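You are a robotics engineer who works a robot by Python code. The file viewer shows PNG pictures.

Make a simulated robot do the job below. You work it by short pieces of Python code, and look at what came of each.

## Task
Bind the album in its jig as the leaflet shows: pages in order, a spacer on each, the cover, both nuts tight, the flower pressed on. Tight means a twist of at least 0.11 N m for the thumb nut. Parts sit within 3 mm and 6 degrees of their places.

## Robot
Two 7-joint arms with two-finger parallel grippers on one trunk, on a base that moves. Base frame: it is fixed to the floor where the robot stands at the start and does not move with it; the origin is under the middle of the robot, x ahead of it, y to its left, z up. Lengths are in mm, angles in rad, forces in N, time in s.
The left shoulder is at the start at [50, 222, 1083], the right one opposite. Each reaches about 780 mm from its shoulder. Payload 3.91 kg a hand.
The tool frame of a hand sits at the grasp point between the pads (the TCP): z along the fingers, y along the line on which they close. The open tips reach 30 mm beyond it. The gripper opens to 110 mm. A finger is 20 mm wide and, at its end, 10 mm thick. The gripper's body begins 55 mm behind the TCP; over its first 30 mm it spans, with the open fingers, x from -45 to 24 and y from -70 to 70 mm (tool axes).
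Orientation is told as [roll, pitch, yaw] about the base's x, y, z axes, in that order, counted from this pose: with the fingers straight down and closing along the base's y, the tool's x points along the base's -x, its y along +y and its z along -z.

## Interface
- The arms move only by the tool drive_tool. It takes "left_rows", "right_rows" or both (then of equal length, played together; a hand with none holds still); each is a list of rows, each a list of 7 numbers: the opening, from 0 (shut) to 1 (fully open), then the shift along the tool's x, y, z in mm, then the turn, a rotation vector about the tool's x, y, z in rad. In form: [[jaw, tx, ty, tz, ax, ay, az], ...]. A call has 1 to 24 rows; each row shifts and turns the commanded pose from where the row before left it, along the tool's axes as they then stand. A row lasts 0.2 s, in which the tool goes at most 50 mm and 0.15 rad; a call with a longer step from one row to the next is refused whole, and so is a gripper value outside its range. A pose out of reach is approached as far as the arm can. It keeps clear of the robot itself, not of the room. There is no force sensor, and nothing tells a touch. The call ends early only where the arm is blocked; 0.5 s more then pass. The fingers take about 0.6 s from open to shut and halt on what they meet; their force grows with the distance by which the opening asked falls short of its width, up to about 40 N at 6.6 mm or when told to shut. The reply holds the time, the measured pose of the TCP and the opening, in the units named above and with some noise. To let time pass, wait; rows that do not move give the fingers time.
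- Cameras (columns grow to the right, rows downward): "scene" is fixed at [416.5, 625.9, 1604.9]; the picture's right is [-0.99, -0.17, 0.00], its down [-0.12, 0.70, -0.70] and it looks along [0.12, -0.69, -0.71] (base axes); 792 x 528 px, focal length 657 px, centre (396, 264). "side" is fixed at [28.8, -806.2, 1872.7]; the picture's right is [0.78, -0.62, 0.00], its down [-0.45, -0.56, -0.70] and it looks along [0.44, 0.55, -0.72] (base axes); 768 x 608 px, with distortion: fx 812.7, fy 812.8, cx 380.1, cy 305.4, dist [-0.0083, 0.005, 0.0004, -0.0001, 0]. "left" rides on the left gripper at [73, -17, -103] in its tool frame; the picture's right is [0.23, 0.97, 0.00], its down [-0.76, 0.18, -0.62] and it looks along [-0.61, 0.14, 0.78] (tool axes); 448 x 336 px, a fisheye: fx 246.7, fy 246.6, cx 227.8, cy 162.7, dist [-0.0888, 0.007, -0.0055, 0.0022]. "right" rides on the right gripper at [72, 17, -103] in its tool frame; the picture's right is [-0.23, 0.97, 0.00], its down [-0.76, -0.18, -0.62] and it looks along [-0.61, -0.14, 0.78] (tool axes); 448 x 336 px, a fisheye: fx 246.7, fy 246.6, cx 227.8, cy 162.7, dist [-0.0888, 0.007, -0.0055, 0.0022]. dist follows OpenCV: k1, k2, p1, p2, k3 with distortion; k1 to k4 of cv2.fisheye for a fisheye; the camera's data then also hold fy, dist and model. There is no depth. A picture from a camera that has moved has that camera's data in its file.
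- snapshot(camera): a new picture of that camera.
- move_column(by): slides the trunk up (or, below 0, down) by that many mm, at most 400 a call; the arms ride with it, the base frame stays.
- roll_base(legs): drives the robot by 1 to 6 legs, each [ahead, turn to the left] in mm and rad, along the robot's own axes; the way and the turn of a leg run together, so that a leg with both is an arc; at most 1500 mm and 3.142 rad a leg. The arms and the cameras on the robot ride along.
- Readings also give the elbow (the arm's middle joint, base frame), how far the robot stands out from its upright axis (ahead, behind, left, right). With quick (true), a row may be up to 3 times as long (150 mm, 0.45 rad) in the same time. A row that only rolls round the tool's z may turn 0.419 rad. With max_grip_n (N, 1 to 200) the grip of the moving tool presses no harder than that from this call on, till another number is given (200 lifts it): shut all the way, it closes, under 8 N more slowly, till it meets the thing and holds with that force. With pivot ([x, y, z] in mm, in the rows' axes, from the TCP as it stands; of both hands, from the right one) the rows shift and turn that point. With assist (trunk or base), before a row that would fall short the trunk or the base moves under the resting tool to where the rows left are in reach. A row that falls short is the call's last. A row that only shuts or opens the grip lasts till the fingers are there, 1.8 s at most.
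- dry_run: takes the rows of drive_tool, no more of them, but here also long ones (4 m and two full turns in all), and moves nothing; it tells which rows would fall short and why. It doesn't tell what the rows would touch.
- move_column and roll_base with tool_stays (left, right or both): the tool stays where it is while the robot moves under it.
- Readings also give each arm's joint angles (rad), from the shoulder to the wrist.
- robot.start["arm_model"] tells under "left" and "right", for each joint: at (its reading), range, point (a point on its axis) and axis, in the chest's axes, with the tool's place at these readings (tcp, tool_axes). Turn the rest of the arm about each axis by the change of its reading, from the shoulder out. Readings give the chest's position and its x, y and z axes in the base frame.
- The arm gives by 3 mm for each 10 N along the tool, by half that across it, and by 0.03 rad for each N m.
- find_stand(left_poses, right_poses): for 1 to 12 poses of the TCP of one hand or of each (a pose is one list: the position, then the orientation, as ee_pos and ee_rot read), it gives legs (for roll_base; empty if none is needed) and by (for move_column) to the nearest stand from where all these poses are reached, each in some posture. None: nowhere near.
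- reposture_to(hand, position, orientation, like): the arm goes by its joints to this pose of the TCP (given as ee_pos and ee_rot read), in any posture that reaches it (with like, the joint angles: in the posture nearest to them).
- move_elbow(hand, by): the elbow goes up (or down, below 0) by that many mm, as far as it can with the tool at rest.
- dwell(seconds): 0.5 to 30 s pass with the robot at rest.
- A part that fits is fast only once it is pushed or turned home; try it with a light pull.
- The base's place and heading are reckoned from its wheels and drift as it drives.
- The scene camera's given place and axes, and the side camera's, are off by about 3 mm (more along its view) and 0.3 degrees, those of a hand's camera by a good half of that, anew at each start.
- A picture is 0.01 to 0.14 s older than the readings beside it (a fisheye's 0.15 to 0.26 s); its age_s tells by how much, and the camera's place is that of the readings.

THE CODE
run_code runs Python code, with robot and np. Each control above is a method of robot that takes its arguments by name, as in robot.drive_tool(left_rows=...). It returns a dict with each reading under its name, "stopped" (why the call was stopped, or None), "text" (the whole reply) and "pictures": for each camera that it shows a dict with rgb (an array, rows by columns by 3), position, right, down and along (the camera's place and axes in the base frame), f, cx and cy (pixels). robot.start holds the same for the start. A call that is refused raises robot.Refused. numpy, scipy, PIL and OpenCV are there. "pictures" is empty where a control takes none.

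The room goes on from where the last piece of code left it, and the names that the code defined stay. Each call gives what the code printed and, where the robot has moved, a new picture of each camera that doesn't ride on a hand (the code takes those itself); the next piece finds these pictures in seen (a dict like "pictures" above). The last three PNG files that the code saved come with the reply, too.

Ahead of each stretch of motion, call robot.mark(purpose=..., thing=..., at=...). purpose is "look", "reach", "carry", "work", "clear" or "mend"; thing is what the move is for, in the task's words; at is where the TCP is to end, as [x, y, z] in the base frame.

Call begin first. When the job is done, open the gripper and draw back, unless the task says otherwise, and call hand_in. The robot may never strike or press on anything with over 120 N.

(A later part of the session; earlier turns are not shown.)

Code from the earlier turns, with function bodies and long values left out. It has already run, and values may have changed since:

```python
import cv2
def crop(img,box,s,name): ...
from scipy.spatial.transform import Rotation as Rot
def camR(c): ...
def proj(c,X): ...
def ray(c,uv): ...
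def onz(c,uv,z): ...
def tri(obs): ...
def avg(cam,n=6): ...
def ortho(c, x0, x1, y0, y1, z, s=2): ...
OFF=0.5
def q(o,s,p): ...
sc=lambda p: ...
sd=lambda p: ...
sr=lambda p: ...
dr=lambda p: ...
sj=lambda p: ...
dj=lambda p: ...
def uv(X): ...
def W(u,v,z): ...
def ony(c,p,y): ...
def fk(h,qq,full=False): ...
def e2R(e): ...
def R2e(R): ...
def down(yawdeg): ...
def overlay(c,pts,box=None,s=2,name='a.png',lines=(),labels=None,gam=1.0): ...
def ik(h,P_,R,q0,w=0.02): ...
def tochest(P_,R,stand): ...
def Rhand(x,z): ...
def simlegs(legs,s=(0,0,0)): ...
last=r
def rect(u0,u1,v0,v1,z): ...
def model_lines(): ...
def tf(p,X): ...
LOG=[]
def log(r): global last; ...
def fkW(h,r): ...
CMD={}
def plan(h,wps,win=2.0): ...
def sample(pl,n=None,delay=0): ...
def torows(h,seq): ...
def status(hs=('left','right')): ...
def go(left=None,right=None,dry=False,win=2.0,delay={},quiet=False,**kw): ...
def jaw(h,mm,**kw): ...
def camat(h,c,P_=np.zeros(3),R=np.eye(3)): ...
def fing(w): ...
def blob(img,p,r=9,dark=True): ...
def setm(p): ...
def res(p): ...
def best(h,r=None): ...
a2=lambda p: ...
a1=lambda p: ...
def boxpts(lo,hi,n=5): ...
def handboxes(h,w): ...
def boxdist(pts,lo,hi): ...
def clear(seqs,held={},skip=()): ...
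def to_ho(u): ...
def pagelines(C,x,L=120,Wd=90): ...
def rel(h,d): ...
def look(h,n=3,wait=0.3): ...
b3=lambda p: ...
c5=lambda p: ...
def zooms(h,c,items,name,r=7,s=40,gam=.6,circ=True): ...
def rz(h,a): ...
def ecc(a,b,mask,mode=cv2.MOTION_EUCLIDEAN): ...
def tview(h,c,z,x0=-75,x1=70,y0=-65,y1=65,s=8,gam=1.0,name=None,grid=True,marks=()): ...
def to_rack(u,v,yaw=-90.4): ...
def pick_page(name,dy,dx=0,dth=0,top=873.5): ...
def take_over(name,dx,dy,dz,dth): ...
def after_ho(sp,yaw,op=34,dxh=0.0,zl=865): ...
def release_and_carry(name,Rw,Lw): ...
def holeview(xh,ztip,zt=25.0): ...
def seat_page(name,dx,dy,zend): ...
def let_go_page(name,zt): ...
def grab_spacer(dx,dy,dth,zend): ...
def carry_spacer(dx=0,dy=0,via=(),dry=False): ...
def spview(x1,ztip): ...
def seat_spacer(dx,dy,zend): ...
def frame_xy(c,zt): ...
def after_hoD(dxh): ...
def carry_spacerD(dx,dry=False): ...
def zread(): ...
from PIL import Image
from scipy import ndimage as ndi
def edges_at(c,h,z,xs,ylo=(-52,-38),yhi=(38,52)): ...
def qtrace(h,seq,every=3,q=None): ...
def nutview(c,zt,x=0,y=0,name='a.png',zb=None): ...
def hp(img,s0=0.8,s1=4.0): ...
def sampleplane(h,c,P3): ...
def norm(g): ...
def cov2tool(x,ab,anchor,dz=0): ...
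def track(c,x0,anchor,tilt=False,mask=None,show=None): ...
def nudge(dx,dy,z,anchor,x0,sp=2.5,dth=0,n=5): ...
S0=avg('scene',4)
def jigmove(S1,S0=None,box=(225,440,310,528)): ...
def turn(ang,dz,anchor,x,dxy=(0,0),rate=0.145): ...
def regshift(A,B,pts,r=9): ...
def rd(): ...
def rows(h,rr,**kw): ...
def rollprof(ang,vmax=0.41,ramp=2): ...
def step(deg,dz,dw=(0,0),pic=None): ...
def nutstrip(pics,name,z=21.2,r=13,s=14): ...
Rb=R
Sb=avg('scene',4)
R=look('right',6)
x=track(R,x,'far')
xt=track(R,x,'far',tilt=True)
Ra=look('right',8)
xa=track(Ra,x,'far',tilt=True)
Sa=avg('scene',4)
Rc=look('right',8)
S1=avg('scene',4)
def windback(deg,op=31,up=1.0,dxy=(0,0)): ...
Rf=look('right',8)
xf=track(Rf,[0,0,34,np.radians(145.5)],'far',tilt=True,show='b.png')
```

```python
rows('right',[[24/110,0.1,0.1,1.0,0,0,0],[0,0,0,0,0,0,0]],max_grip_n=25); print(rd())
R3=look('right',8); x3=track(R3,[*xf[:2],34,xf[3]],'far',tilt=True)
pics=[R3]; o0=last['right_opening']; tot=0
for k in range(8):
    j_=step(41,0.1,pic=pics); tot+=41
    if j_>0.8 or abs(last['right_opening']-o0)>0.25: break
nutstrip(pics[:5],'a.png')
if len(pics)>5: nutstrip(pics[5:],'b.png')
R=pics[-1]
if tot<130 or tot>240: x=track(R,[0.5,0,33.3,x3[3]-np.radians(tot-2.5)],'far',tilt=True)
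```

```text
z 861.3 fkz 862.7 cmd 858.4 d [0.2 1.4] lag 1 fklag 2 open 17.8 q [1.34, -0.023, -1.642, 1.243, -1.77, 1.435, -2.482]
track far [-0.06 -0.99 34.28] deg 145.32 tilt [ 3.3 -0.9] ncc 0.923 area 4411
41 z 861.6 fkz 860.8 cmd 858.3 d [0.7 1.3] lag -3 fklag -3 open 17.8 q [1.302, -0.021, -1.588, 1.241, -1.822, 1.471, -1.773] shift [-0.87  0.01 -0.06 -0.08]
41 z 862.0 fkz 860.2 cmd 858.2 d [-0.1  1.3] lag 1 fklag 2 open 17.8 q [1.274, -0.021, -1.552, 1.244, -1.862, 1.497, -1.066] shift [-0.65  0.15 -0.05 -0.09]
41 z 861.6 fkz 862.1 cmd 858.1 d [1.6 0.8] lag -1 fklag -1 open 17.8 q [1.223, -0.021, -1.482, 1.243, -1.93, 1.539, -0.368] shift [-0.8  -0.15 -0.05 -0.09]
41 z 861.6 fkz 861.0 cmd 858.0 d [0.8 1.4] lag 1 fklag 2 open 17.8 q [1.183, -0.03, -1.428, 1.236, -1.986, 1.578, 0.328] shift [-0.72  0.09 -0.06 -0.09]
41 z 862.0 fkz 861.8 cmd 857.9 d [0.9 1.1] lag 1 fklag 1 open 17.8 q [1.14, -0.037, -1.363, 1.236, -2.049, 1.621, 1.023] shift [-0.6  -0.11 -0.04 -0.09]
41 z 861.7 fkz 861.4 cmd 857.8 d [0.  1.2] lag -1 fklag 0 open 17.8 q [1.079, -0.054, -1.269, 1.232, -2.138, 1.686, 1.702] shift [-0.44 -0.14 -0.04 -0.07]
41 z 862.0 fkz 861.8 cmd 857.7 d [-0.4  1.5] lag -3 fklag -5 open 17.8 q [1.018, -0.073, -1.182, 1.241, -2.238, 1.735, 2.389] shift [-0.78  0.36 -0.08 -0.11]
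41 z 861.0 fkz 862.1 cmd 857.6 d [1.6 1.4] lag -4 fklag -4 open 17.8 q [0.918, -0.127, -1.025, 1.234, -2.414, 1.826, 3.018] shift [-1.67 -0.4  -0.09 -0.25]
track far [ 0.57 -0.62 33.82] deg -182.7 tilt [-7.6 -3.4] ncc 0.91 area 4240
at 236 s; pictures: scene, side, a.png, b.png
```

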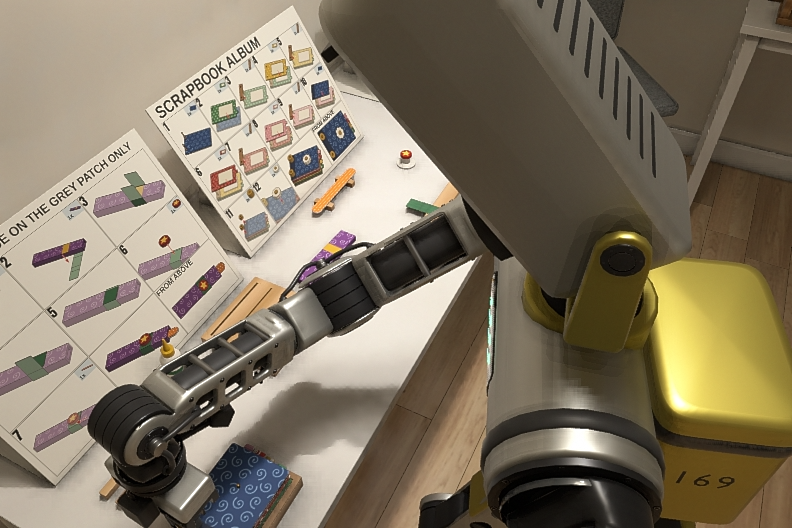

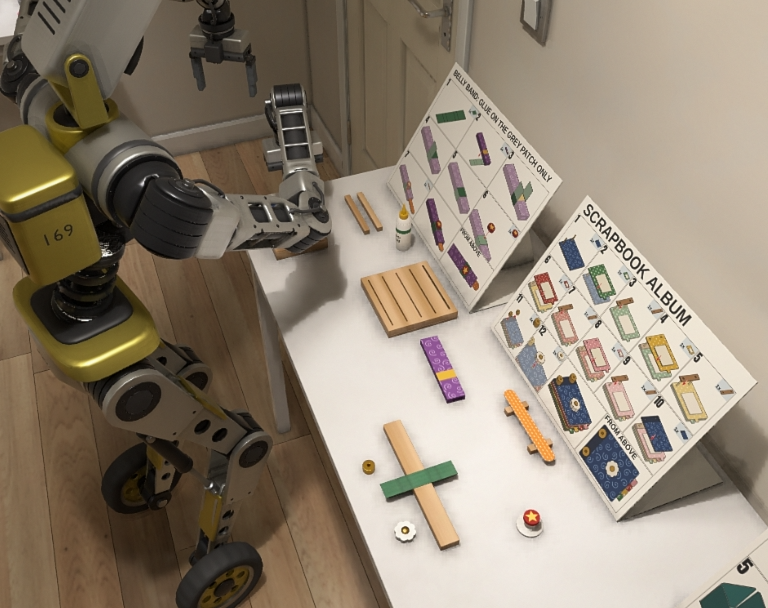

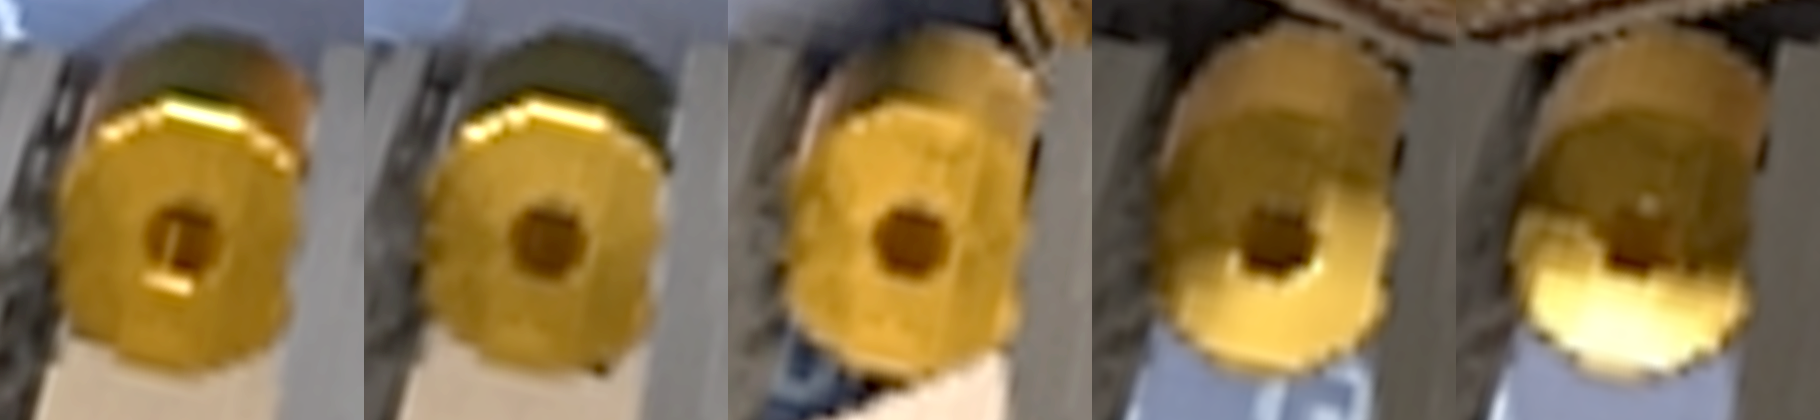

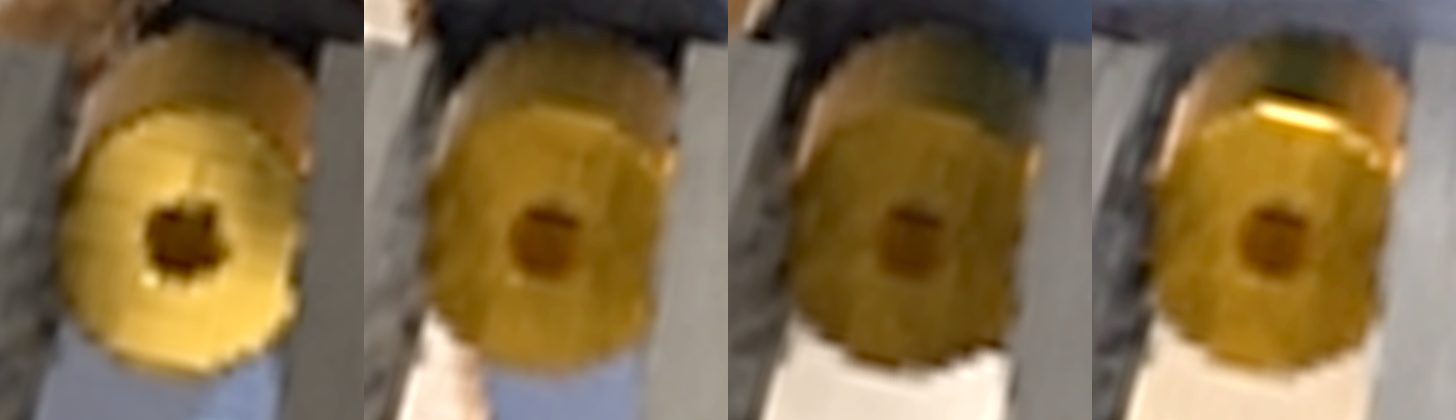

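```python
R3e=R; x3e=x; pics3=pics
windback(328,up=1.0,dxy=(0,0))
Rg=look('right',8)
xg=track(Rg,[0,0,35,np.radians(145.5)],'far',tilt=True)
def coverview(c,x,dz,a0=10,a1=50,b0=-42,b1=48,s=12,gam=.7):
    A,B=np.meshgrid(a1-(np.arange(int((a1-a0)*s))+.5)/s,b0+(np.arange(int((b1-b0)*s))+.5)/s,indexing='ij')
    p=(proj(camat('right',c),cov2tool(x,np.stack([A,B],-1),'far',dz))-OFF).astype(np.float32)
    a=cv2.remap(c['rgb'],p[...,0],p[...,1],cv2.INTER_CUBIC); return (255*(a/255.)**gam).astype(np.uint8)
A_=coverview(Rf,xf,-13); B_=coverview(Rg,xg,-13)
Image.fromarray(np.vstack([A_,B_,np.dstack([A_[...,0],B_[...,0],B_[...,0]])])).save('a.png')
print(regshift(S0,avg('scene',4),[(268,474),(245,500),(252,515),(298,481)],r=7))
```

```text
20 z 863.2 fkz 863.8 cmd 858.6 d [0.4 0.6] lag 3 fklag 4 open 31.0 q [1.325, -0.023, -1.62, 1.236, -1.787, 1.45, -2.494]
track far [-0.18 -0.8  35.46] deg 145.15 tilt [5.4 1.3] ncc 0.923 area 4429
[[-1.21 -0.18]
 [-1.38 -0.09]
 [-1.53  0.03]
 [-0.04 -0.13]]
at 240 s; pictures: scene, side, a.png
```

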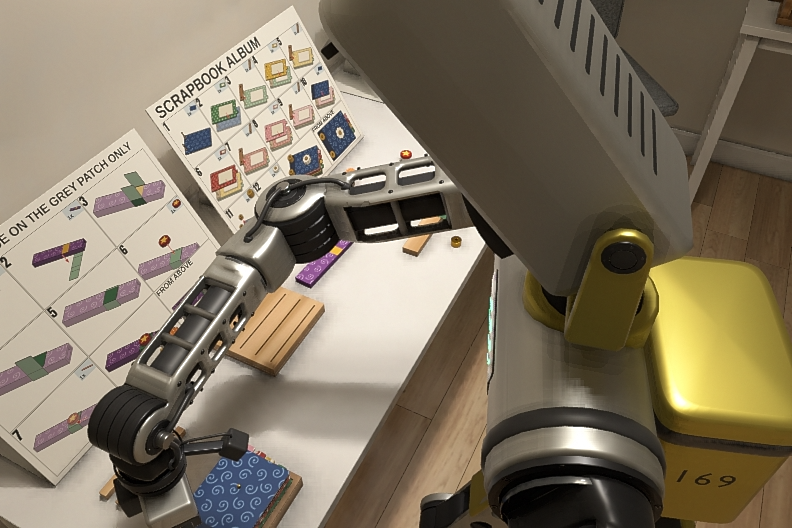

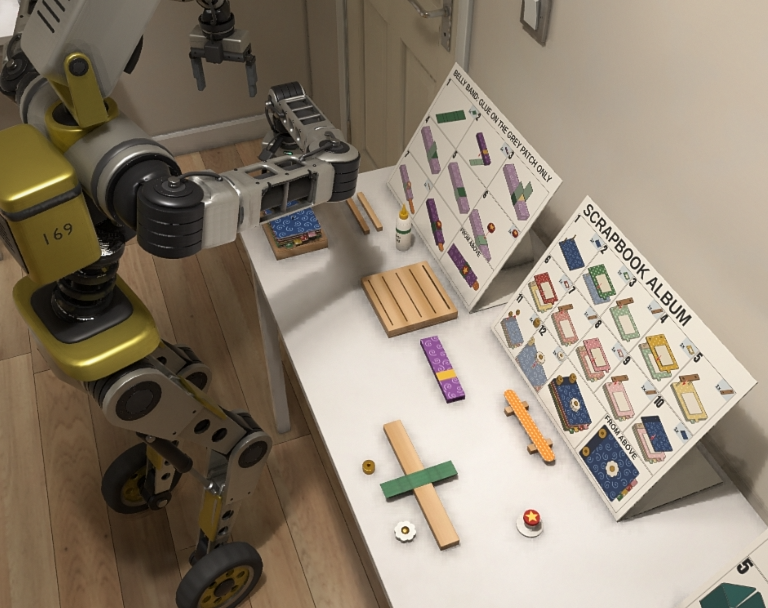

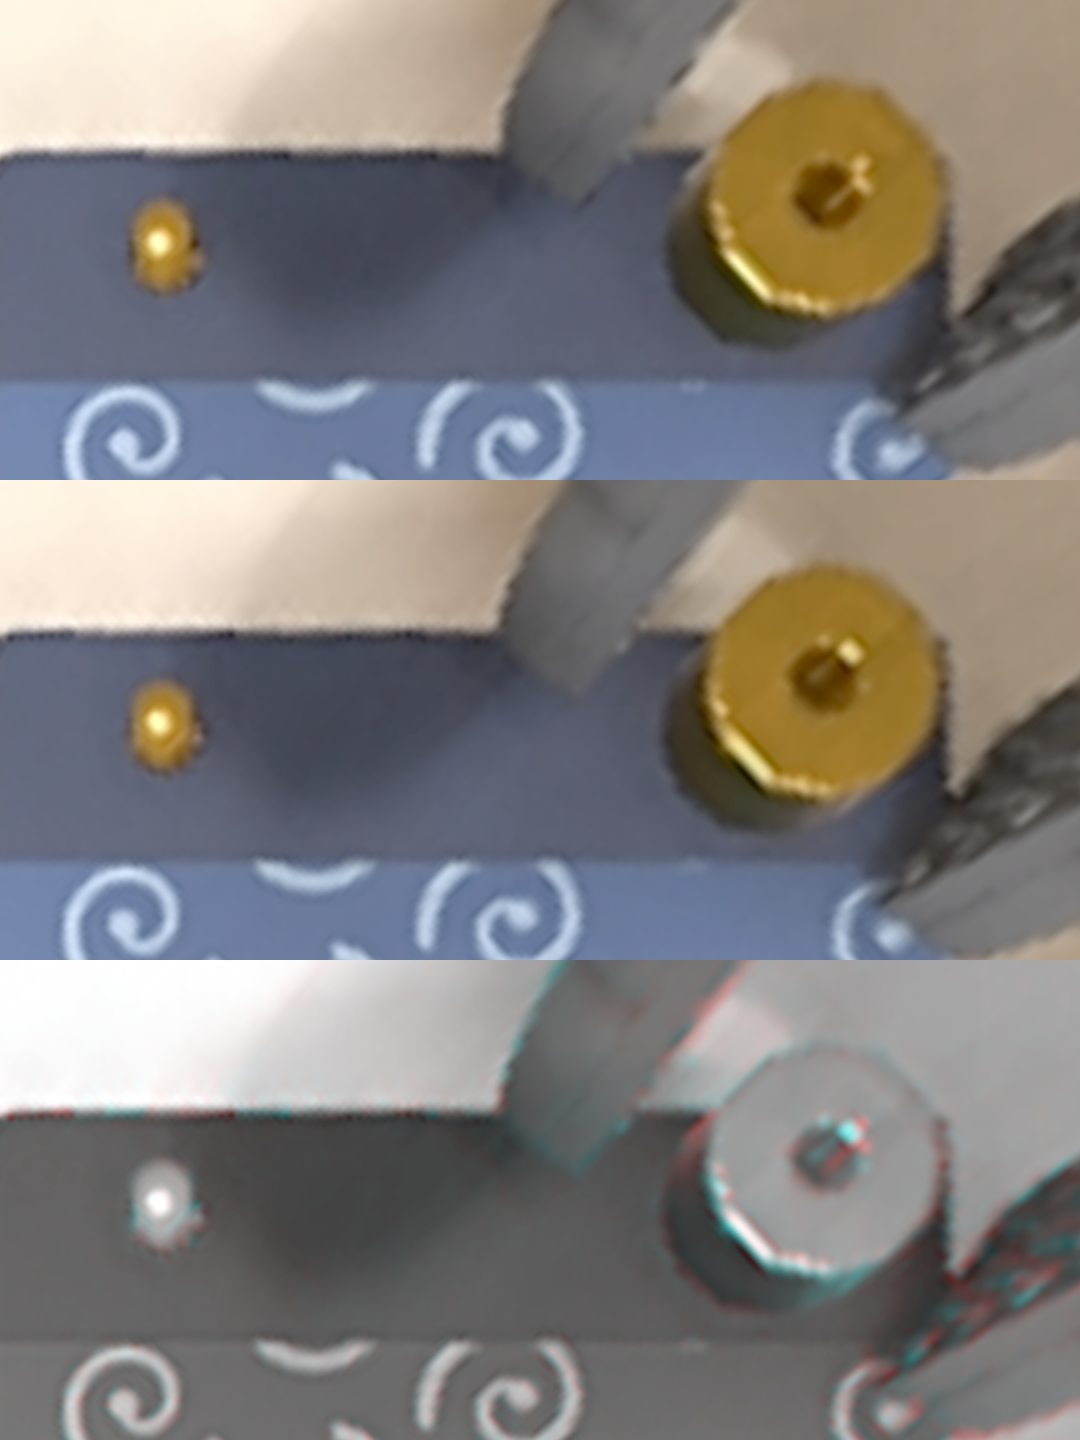

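```python
def jigshift(S): return regshift(S0,S,[(299,483)],r=4)[0]
def qstep(deg):
    n=int(np.ceil(np.radians(deg)/0.33)); rows('right',[[0,0,0,0,0,0,np.radians(deg)/n]]*n)
    S=avg('scene',2); sh=regshift(S0,S,[(262,492)])[0]; js=jigshift(S); print(deg,rd(),'album',sh,'jig',js)
    return max(np.abs(js).max(),np.abs(sh).max()-2)
print(jigshift(avg('scene',4)))
rows('right',[[24/110,-0.4,0.6,1.0,0,0,0],[0,0,0,0,0,0,0]],max_grip_n=25); print(rd())
R4=look('right',8); x4=track(R4,[*xg[:2],34,xg[3]],'far',tilt=True)
o0=last['right_opening']; tot=0
for k in range(6):
    j_=qstep(54); tot+=54
    if j_>0.8 or abs(last['right_opening']-o0)>0.25: break
R=look('right',8); nutstrip([R4,R],'a.png',s=22)
if tot<130 or tot>240: x=track(R,[0.5,0,33.3,x4[3]-np.radians(tot-3)],'far',tilt=True)
```

```text
[-0.01 -0.02]
z 861.6 fkz 862.7 cmd 857.6 d [1.  0.6] lag 3 fklag 3 open 18.9 q [1.323, -0.026, -1.621, 1.232, -1.789, 1.449, -2.494]
track far [ 0.36 -0.98 34.7 ] deg 145.6 tilt [ 4.8 -0.5] ncc 0.923 area 4397
54 z 861.8 fkz 863.0 cmd 857.6 d [0.5 0.7] lag 3 fklag -0 open 18.8 q [1.292, -0.024, -1.576, 1.234, -1.833, 1.482, -1.555] album [-0.92  0.19] jig [-0.01 -0.01]
54 z 861.4 fkz 860.9 cmd 857.6 d [0.7 0.6] lag -1 fklag -3 open 18.8 q [1.241, -0.024, -1.501, 1.237, -1.906, 1.532, -0.625] album [-0.93  0.19] jig [-0.   -0.01]
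54 z 861.3 fkz 860.9 cmd 857.6 d [0.8 0.8] lag 3 fklag 2 open 18.8 q [1.18, -0.033, -1.414, 1.236, -1.995, 1.593, 0.29] album [-1.07  0.13] jig [-0.   -0.02]
54 z 861.3 fkz 861.5 cmd 857.6 d [-0.5  1.4] lag -1 fklag -2 open 18.8 q [1.119, -0.044, -1.325, 1.239, -2.086, 1.651, 1.208] album [-0.66  0.14] jig [-0. -0.]
54 z 860.9 fkz 860.7 cmd 857.6 d [-0.2  1.2] lag -3 fklag -4 open 18.8 q [1.026, -0.073, -1.192, 1.237, -2.227, 1.733, 2.096] album [-0.82  0.16] jig [ 0.   -0.01]
54 z 861.0 fkz 860.9 cmd 857.6 d [-0.4  1.4] lag -3 fklag -2 open 18.8 q [0.927, -0.124, -1.042, 1.234, -2.402, 1.82, 2.957] album [-0.72  0.24] jig [ 0.   -0.02]
track far [ 1.02 -0.58 34.39] deg -178.71 tilt [-1.2 -2.2] ncc 0.908 area 4291
at 247 s; pictures: scene, side, a.png
```

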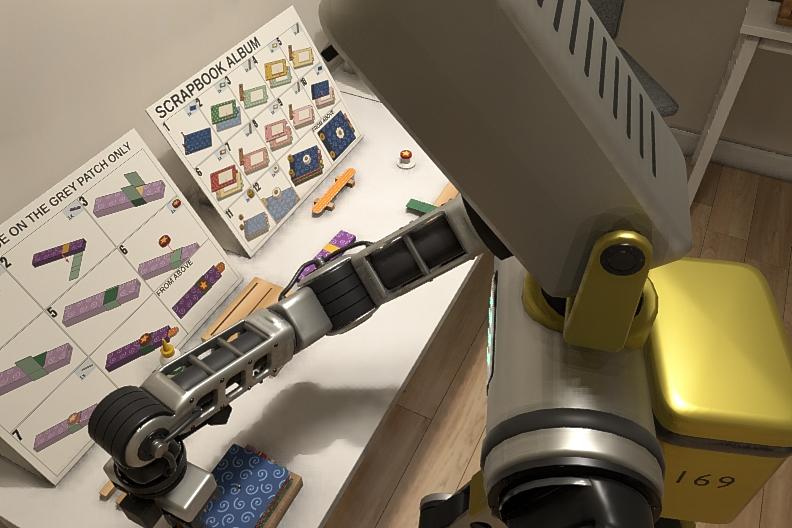

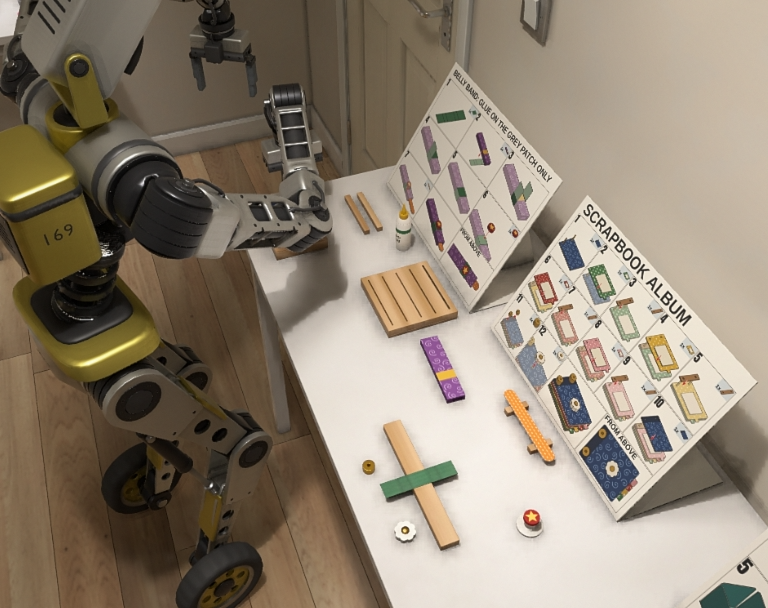

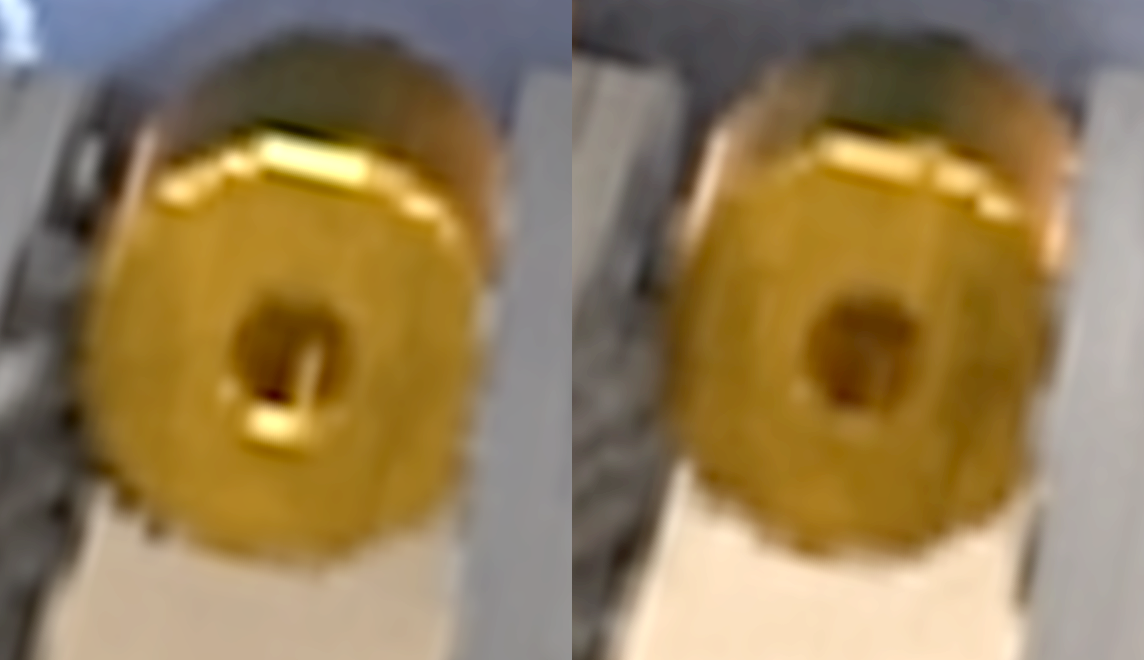

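```python
R4e=R; x4e=x
windback(324,up=0.0)
Rh=look('right',8)
xh4=track(Rh,[0,0,35,np.radians(145.5)],'far',tilt=True)
def nutmask(a):
    a=a.astype(float); return np.clip(((a[...,0]-a[...,2])/(a[...,0]+a[...,2]+1)-0.12)/0.3,0,1)
ims=[coverview(c,x_,-13,a0=14,a1=48,b0=10,b1=44,s=16) for c,x_ in ((Rf,xf),(Rg,xg),(Rh,xh4))]
Image.fromarray(np.hstack(ims)).save('a.png')
def holecentre(c,x_,dz=-13):
    s=16; a=coverview(c,x_,dz,a0=14,a1=48,b0=10,b1=44,s=s,gam=1).astype(float)
    m=ndi.gaussian_filter(a[...,0]-a[...,2],4); m=m>0.55*np.percentile(m,85)
    lab,n=ndi.label(m); k=np.argmax(np.bincount(lab.ravel())[1:])+1; m=ndi.binary_fill_holes(lab==k)
    cy,cx=ndi.center_of_mass(m); return np.array([48-cy/s,10+cx/s,np.sqrt(m.sum()/np.pi)/s]),m
ms=[]
for c,x_ in ((Rf,xf),(Rg,xg),(Rh,xh4)):
    v,m=holecentre(c,x_); print(v.round(2)); ms.append(m*255)
Image.fromarray(np.dstack(ms).astype(np.uint8)).save('b.png')
```

```text
20 z 861.1 fkz 861.6 cmd 857.6 d [-0.5  1.3] lag 4 fklag 6 open 30.5 q [1.34, -0.023, -1.641, 1.241, -1.768, 1.433, -2.489]
track far [ 0.47 -1.24 34.34] deg 145.49 tilt [1.5 2.6] ncc 0.923 area 4397
[33.82 26.75  9.93]
[33.43 26.47  9.86]
[33.18 26.18  9.83]
at 252 s; pictures: scene, side, a.png, b.png
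```

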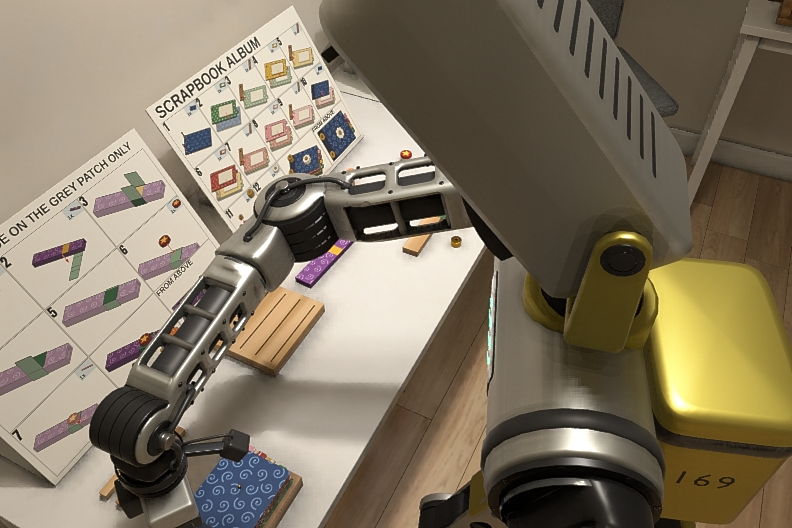

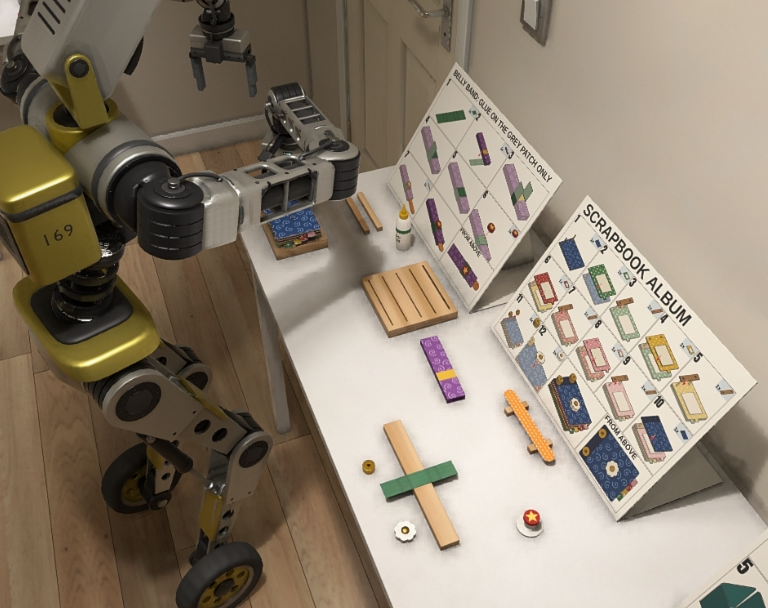

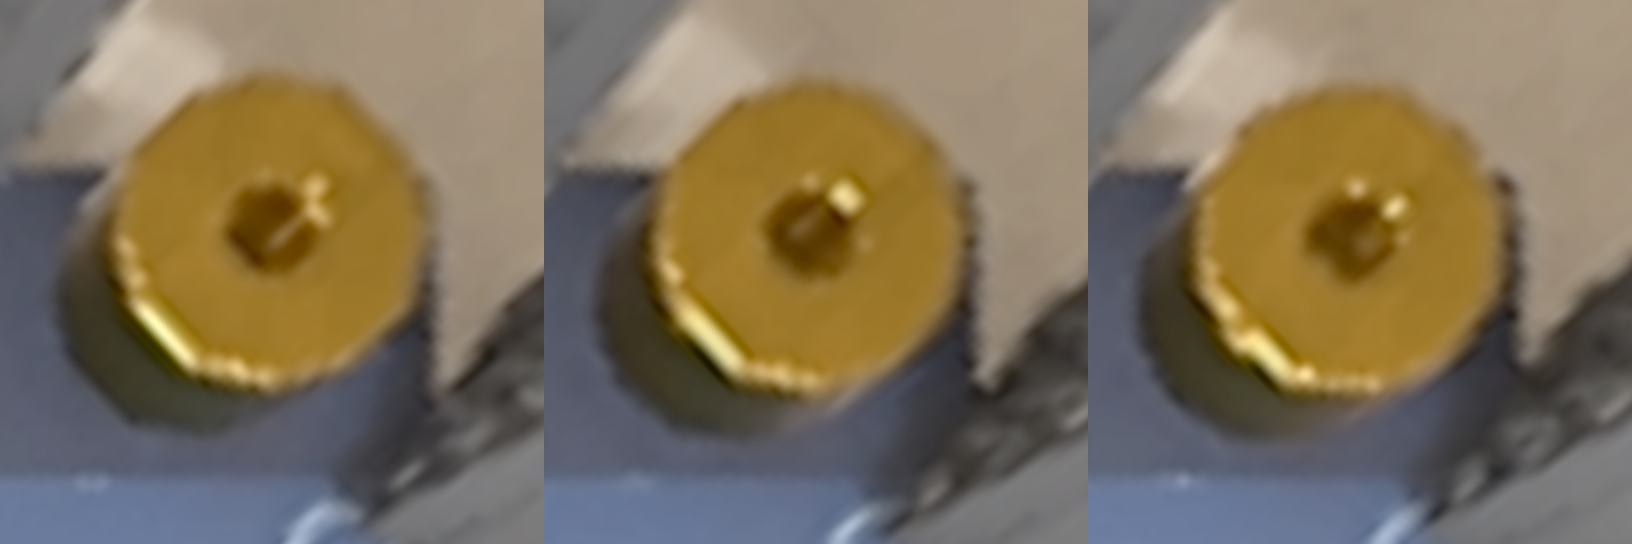

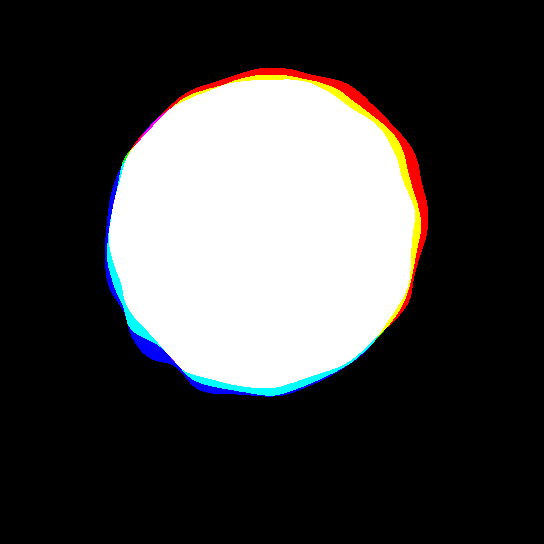

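```python
rows('right',[[24/110,0.1,0.0,0.5,0,0,0],[0,0,0,0,0,0,0]],max_grip_n=25); print(rd())
R5=look('right',8); x5=track(R5,[*xh4[:2],34,xh4[3]],'far',tilt=True)
o0=last['right_opening']; tot=0
for k in range(7):
    j_=qstep(46); tot+=46
    if j_>0.8 or abs(last['right_opening']-o0)>0.25: break
R=look('right',8); nutstrip([R5,R],'a.png',s=22)
if tot<130 or tot>240: x=track(R,[0.5,0,33.3,x5[3]-np.radians(tot-3)],'far',tilt=True)
```

```text
z 861.1 fkz 861.6 cmd 857.1 d [-0.3  1.4] lag 2 fklag 4 open 19.0 q [1.34, -0.023, -1.641, 1.241, -1.768, 1.435, -2.487]
track far [ 0.43 -1.   34.4 ] deg 145.68 tilt [1.6 2.4] ncc 0.922 area 4393
46 z 861.1 fkz 862.4 cmd 857.1 d [-0.4  1.2] lag -3 fklag -3 open 19.0 q [1.29, -0.021, -1.571, 1.239, -1.834, 1.484, -1.691] album [-0.61  0.16] jig [-0. -0.]
46 z 860.9 fkz 862.8 cmd 857.1 d [-0.4  1.4] lag -1 fklag -1 open 19.0 q [1.258, -0.023, -1.525, 1.239, -1.881, 1.513, -0.899] album [-0.77  0.24] jig [-0.01 -0.  ]
46 z 860.9 fkz 862.5 cmd 857.1 d [-0.3  1.8] lag -0 fklag -0 open 19.0 q [1.22, -0.026, -1.471, 1.236, -1.934, 1.552, -0.112] album [-0.72  0.41] jig [ 0. -0.]
46 z 860.9 fkz 861.7 cmd 857.1 d [0.1 1.2] lag 5 fklag 6 open 18.1 q [1.159, -0.033, -1.388, 1.237, -2.023, 1.607, 0.66] album [-0.77  0.35] jig [ 0.   -0.01]
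at 257 s; pictures: scene, side, a.png
```

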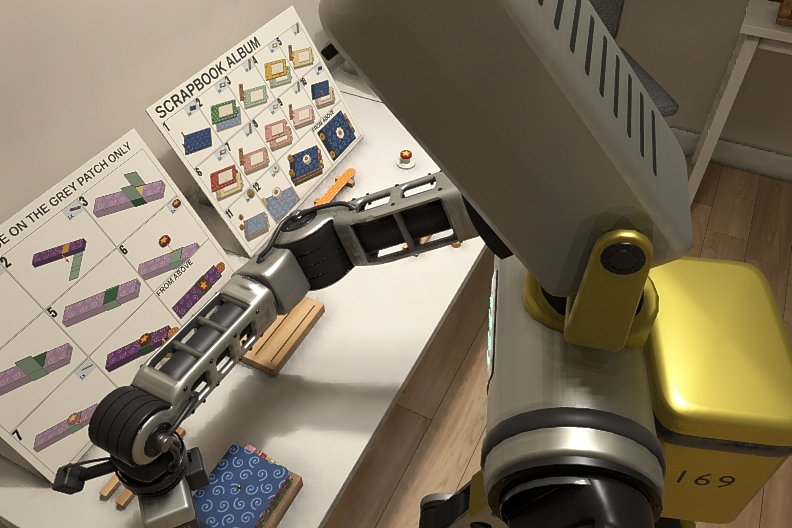

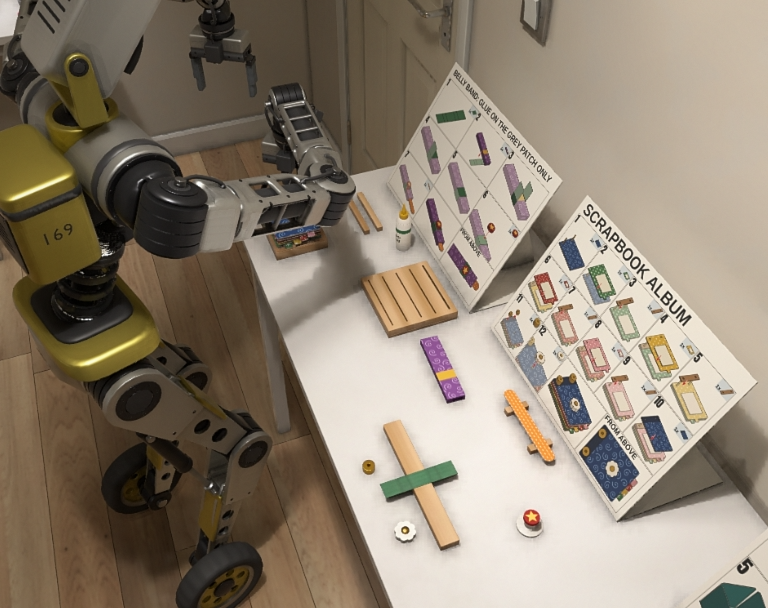

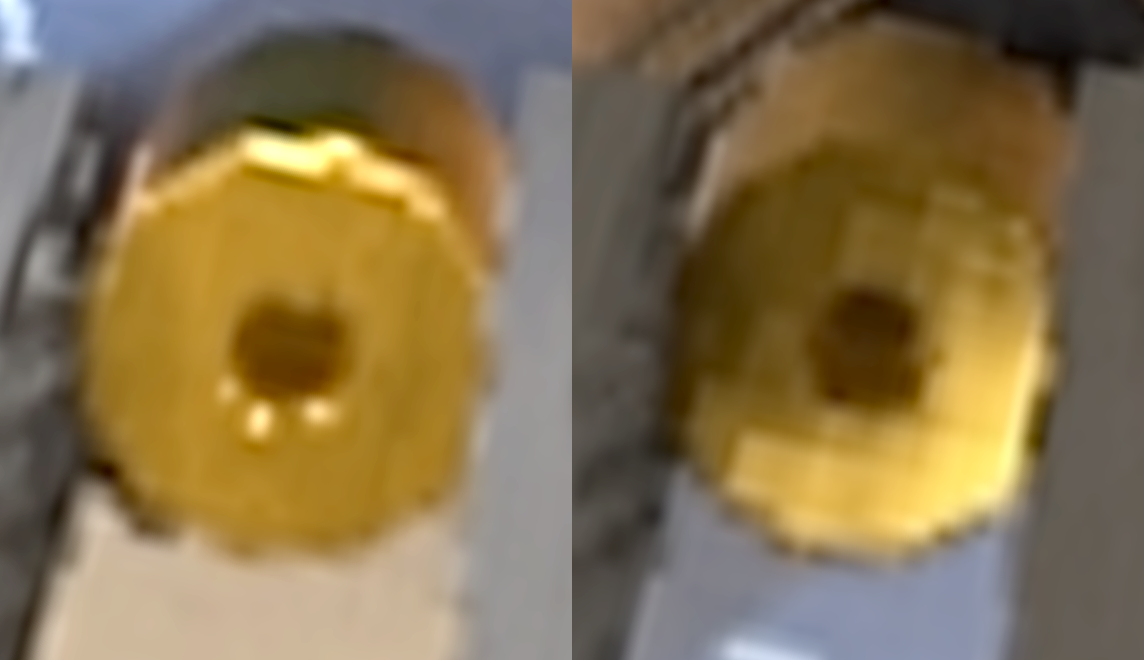

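```python
ops=[]
for k in range(3):
    rows('right',[[0,0,0,0,0,0,np.radians(7)]]*2); S=avg('scene',2); ops.append(last['right_opening'])
    print(rd(),'album',regshift(S0,S,[(262,492)])[0],'jig',jigshift(S))
    if np.abs(jigshift(S)).max()>0.8 or (len(ops)>1 and max(ops)>18.6 and ops[-1]<max(ops)-0.3): break
R=look('right',8); nutstrip([R5,R],'a.png',s=22)
```

```text
z 861.2 fkz 861.3 cmd 857.1 d [ 0.3 -0.3] lag 7 fklag 7 open 18.6 q [1.143, -0.037, -1.368, 1.239, -2.049, 1.625, 0.899] album [-0.81  0.3 ] jig [ 0.   -0.01]
z 861.2 fkz 861.6 cmd 857.1 d [-0.1 -0.4] lag 1 fklag 2 open 18.9 q [1.126, -0.042, -1.342, 1.236, -2.072, 1.642, 1.138] album [-0.81  0.34] jig [-0.01  0.  ]
z 863.0 fkz 861.6 cmd 857.1 d [-0.6 -0. ] lag 2 fklag 0 open 18.4 q [1.094, -0.049, -1.297, 1.237, -2.117, 1.667, 1.368] album [-0.96  0.3 ] jig [ 0.   -0.01]
at 259 s; pictures: scene, side, a.png
```

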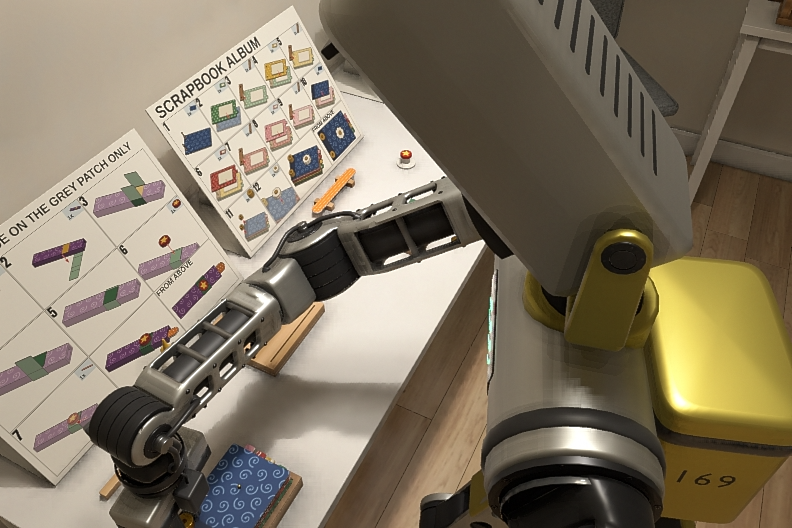

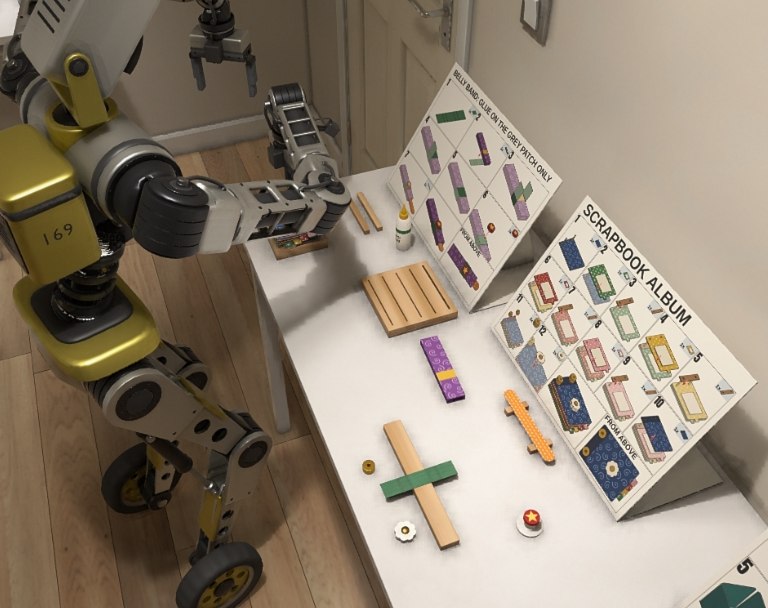

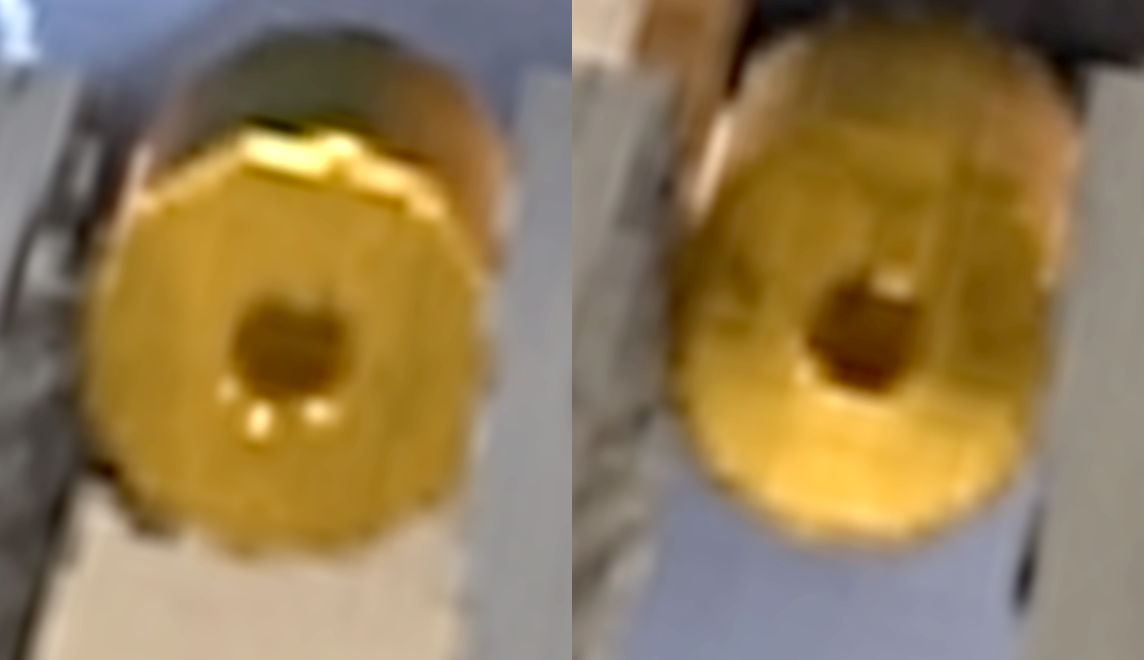

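```python
def go(left=None,right=None,dry=False,win=2.0,delay={},quiet=False,tail=0,**kw):
    pls={h:plan(h,w,win) for h,w in (('left',left),('right',right)) if w}
    n=max(int(np.ceil(p[0][-1]+p[4]-1e-6))+delay.get(h,0) for h,p in pls.items())+tail
    seqs={h:sample(p,n,delay.get(h,0)) for h,p in pls.items()}
    if dry:
        print('rows',n); k=int(np.ceil(n/24))
        print(robot.dry_run(**{h+'_rows':torows(h,(s_[::-1][::k])[::-1]) for h,s_ in seqs.items()})['text']); return seqs
    k=int(np.ceil(n/24)); cuts=np.linspace(0,n,k+1).round().astype(int)
    for a,b in zip(cuts[:-1],cuts[1:]):
        r=robot.drive_tool(**{h+'_rows':torows(h,s_[a:b]) for h,s_ in seqs.items()},**kw); log(r)
        for h,s_ in seqs.items(): CMD[h]=list(s_[b-1])
        LOG[-1]['cmd']={h:tuple(CMD[h]) for h in CMD}
        if r['stopped']: print('STOPPED',r['text']); raise RuntimeError('stopped')
    if not quiet: print('rows',n);status(tuple(seqs))
    return r
robot.mark(purpose='clear',thing='first nut',at=[float(v) for v in np.r_[CMD['right'][0][:2],890]])
jaw('right',32)
p=CMD['right'][0]; print(np.degrees(Rot.from_matrix(CMD['right'][1]@down(0).T).as_rotvec()))
N2=W(513,-103,0)
Rw=[(np.r_[p[:2],882],down(-165),32,20,0.148),(W(592,400,915),down(-125),34,44,0.148),(W(580,200,915),down(-75),34,46,0.148),(W(545,10,905),down(-30),34,46,0.148),(N2+[0,0,872],down(-8),34,38,0.148),(N2+[0,0,846],None,34,18)]
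seqs=go(right=Rw,dry=True,tail=1); qn=qtrace('right',seqs['right'],3); clear(seqs)
```

```text
right: cmd [597.07 535.69 857.1 ] read-cmd [-0.91  0.23  6.  ] fk-cmd [-1.    0.26  4.74] rot(mrad) [2. 3. 0.] open 32.5 q [ 1.09 -0.05 -1.3   1.24 -2.12  1.67  1.37] elbow [ 559.  249. 1034.]
t 259.6 chest [290.9, 256.0, 1165.2] stopped None
[  -0.   -0. -172.]
rows 25
every row is in reach
0 [597. 536. 862.] [ 1.1  -0.05 -1.3   1.24 -2.11  1.67  1.34] 0.0 0.0
3 [595. 486. 894.] [ 1.13  0.13 -1.3   1.51 -2.02  1.74  1.08] 0.0 0.0
6 [592. 399. 913.] [ 1.14  0.42 -1.29  1.85 -1.92  1.76  0.69] 0.0 0.0
9 [586. 300. 915.] [ 1.12  0.78 -1.28  2.13 -1.86  1.71  0.2 ] 0.0 0.0
12 [579. 198. 914.] [ 1.08  1.18 -1.27  2.31 -1.81  1.57 -0.42] 0.0 0.0
15 [560.  92. 909.] [ 1.01  1.63 -1.32  2.39 -1.77  1.34 -1.18] 0.0 0.0
18 [538. -14. 898.] [ 0.96  1.99 -1.46  2.3  -1.7   1.08 -2.02] 0.0 0.0
21 [ 514. -100.  863.] [ 0.94  2.09 -1.66  2.11 -1.63  0.86 -2.65] 0.0 0.0
24 [ 513. -103.  846.] [ 0.93  2.06 -1.71  2.08 -1.66  0.81 -2.65] 0.0 0.0
{('right', 'f-', 'jig'): (28, 0), ('right', 'f-', 'posts'): (6, 0), ('right', 'f+', 'jig'): (28, 0), ('right', 'f+', 'posts'): (13, 0)}
at 260 s; pictures: scene, side
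```

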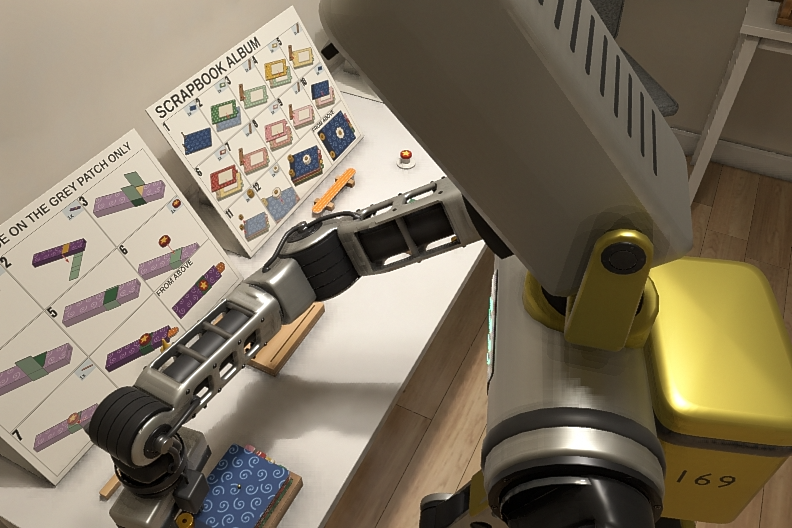

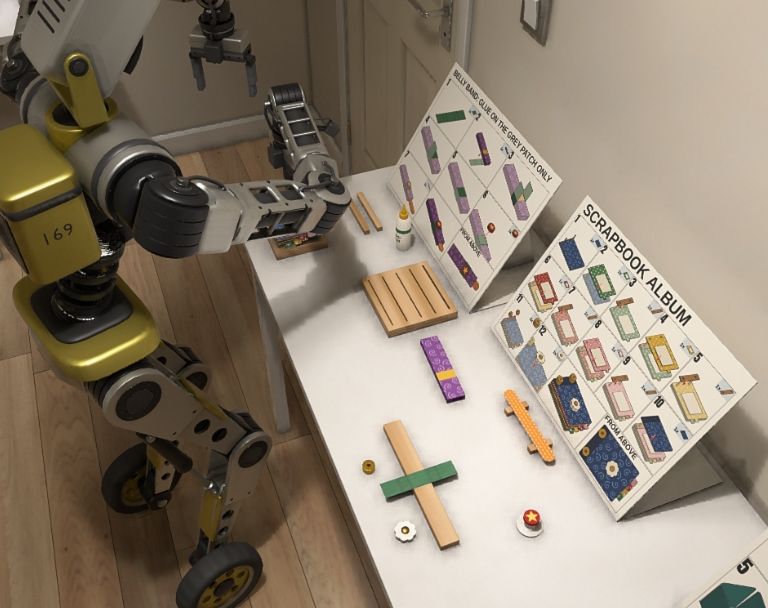

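```python
Rw[0]=(np.r_[p[:2],890],down(-165),32,18,0.148)
robot.mark(purpose='reach',thing='second nut',at=[float(N2[0]),float(N2[1]),812.0])
go(right=Rw,tail=1)
R=look('right',5,0); Rn2h=R
zt=last['right_ee_pos'][2]-780
zooms('right',R,[(0,0,zt-10.8,[2.8,10]),(0,0,zt,[10])],'a.png',r=20,s=15,gam=.8)
Image.fromarray(R['rgb']).resize((896,672),Image.BICUBIC).save('c.png')
S1=avg('side',6); crop_=S1['rgb'][175:270,245:345]; Image.fromarray(cv2.resize(crop_,None,fx=9,fy=9,interpolation=cv2.INTER_CUBIC)).save('b.png')
```

```text
rows 26
right: cmd [ 513. -103.  846.] read-cmd [0.45 1.38 3.6 ] fk-cmd [0.06 1.21 3.57] rot(mrad) [-1.  2.  2.] open 33.4 q [ 0.96  2.07 -1.71  2.09 -1.65  0.85 -2.66] elbow [ 306. -155. 1232.]
t 265.4 chest [291.2, 257.2, 1162.4] stopped None
at 265 s; pictures: scene, side, a.png, c.png, b.png
```

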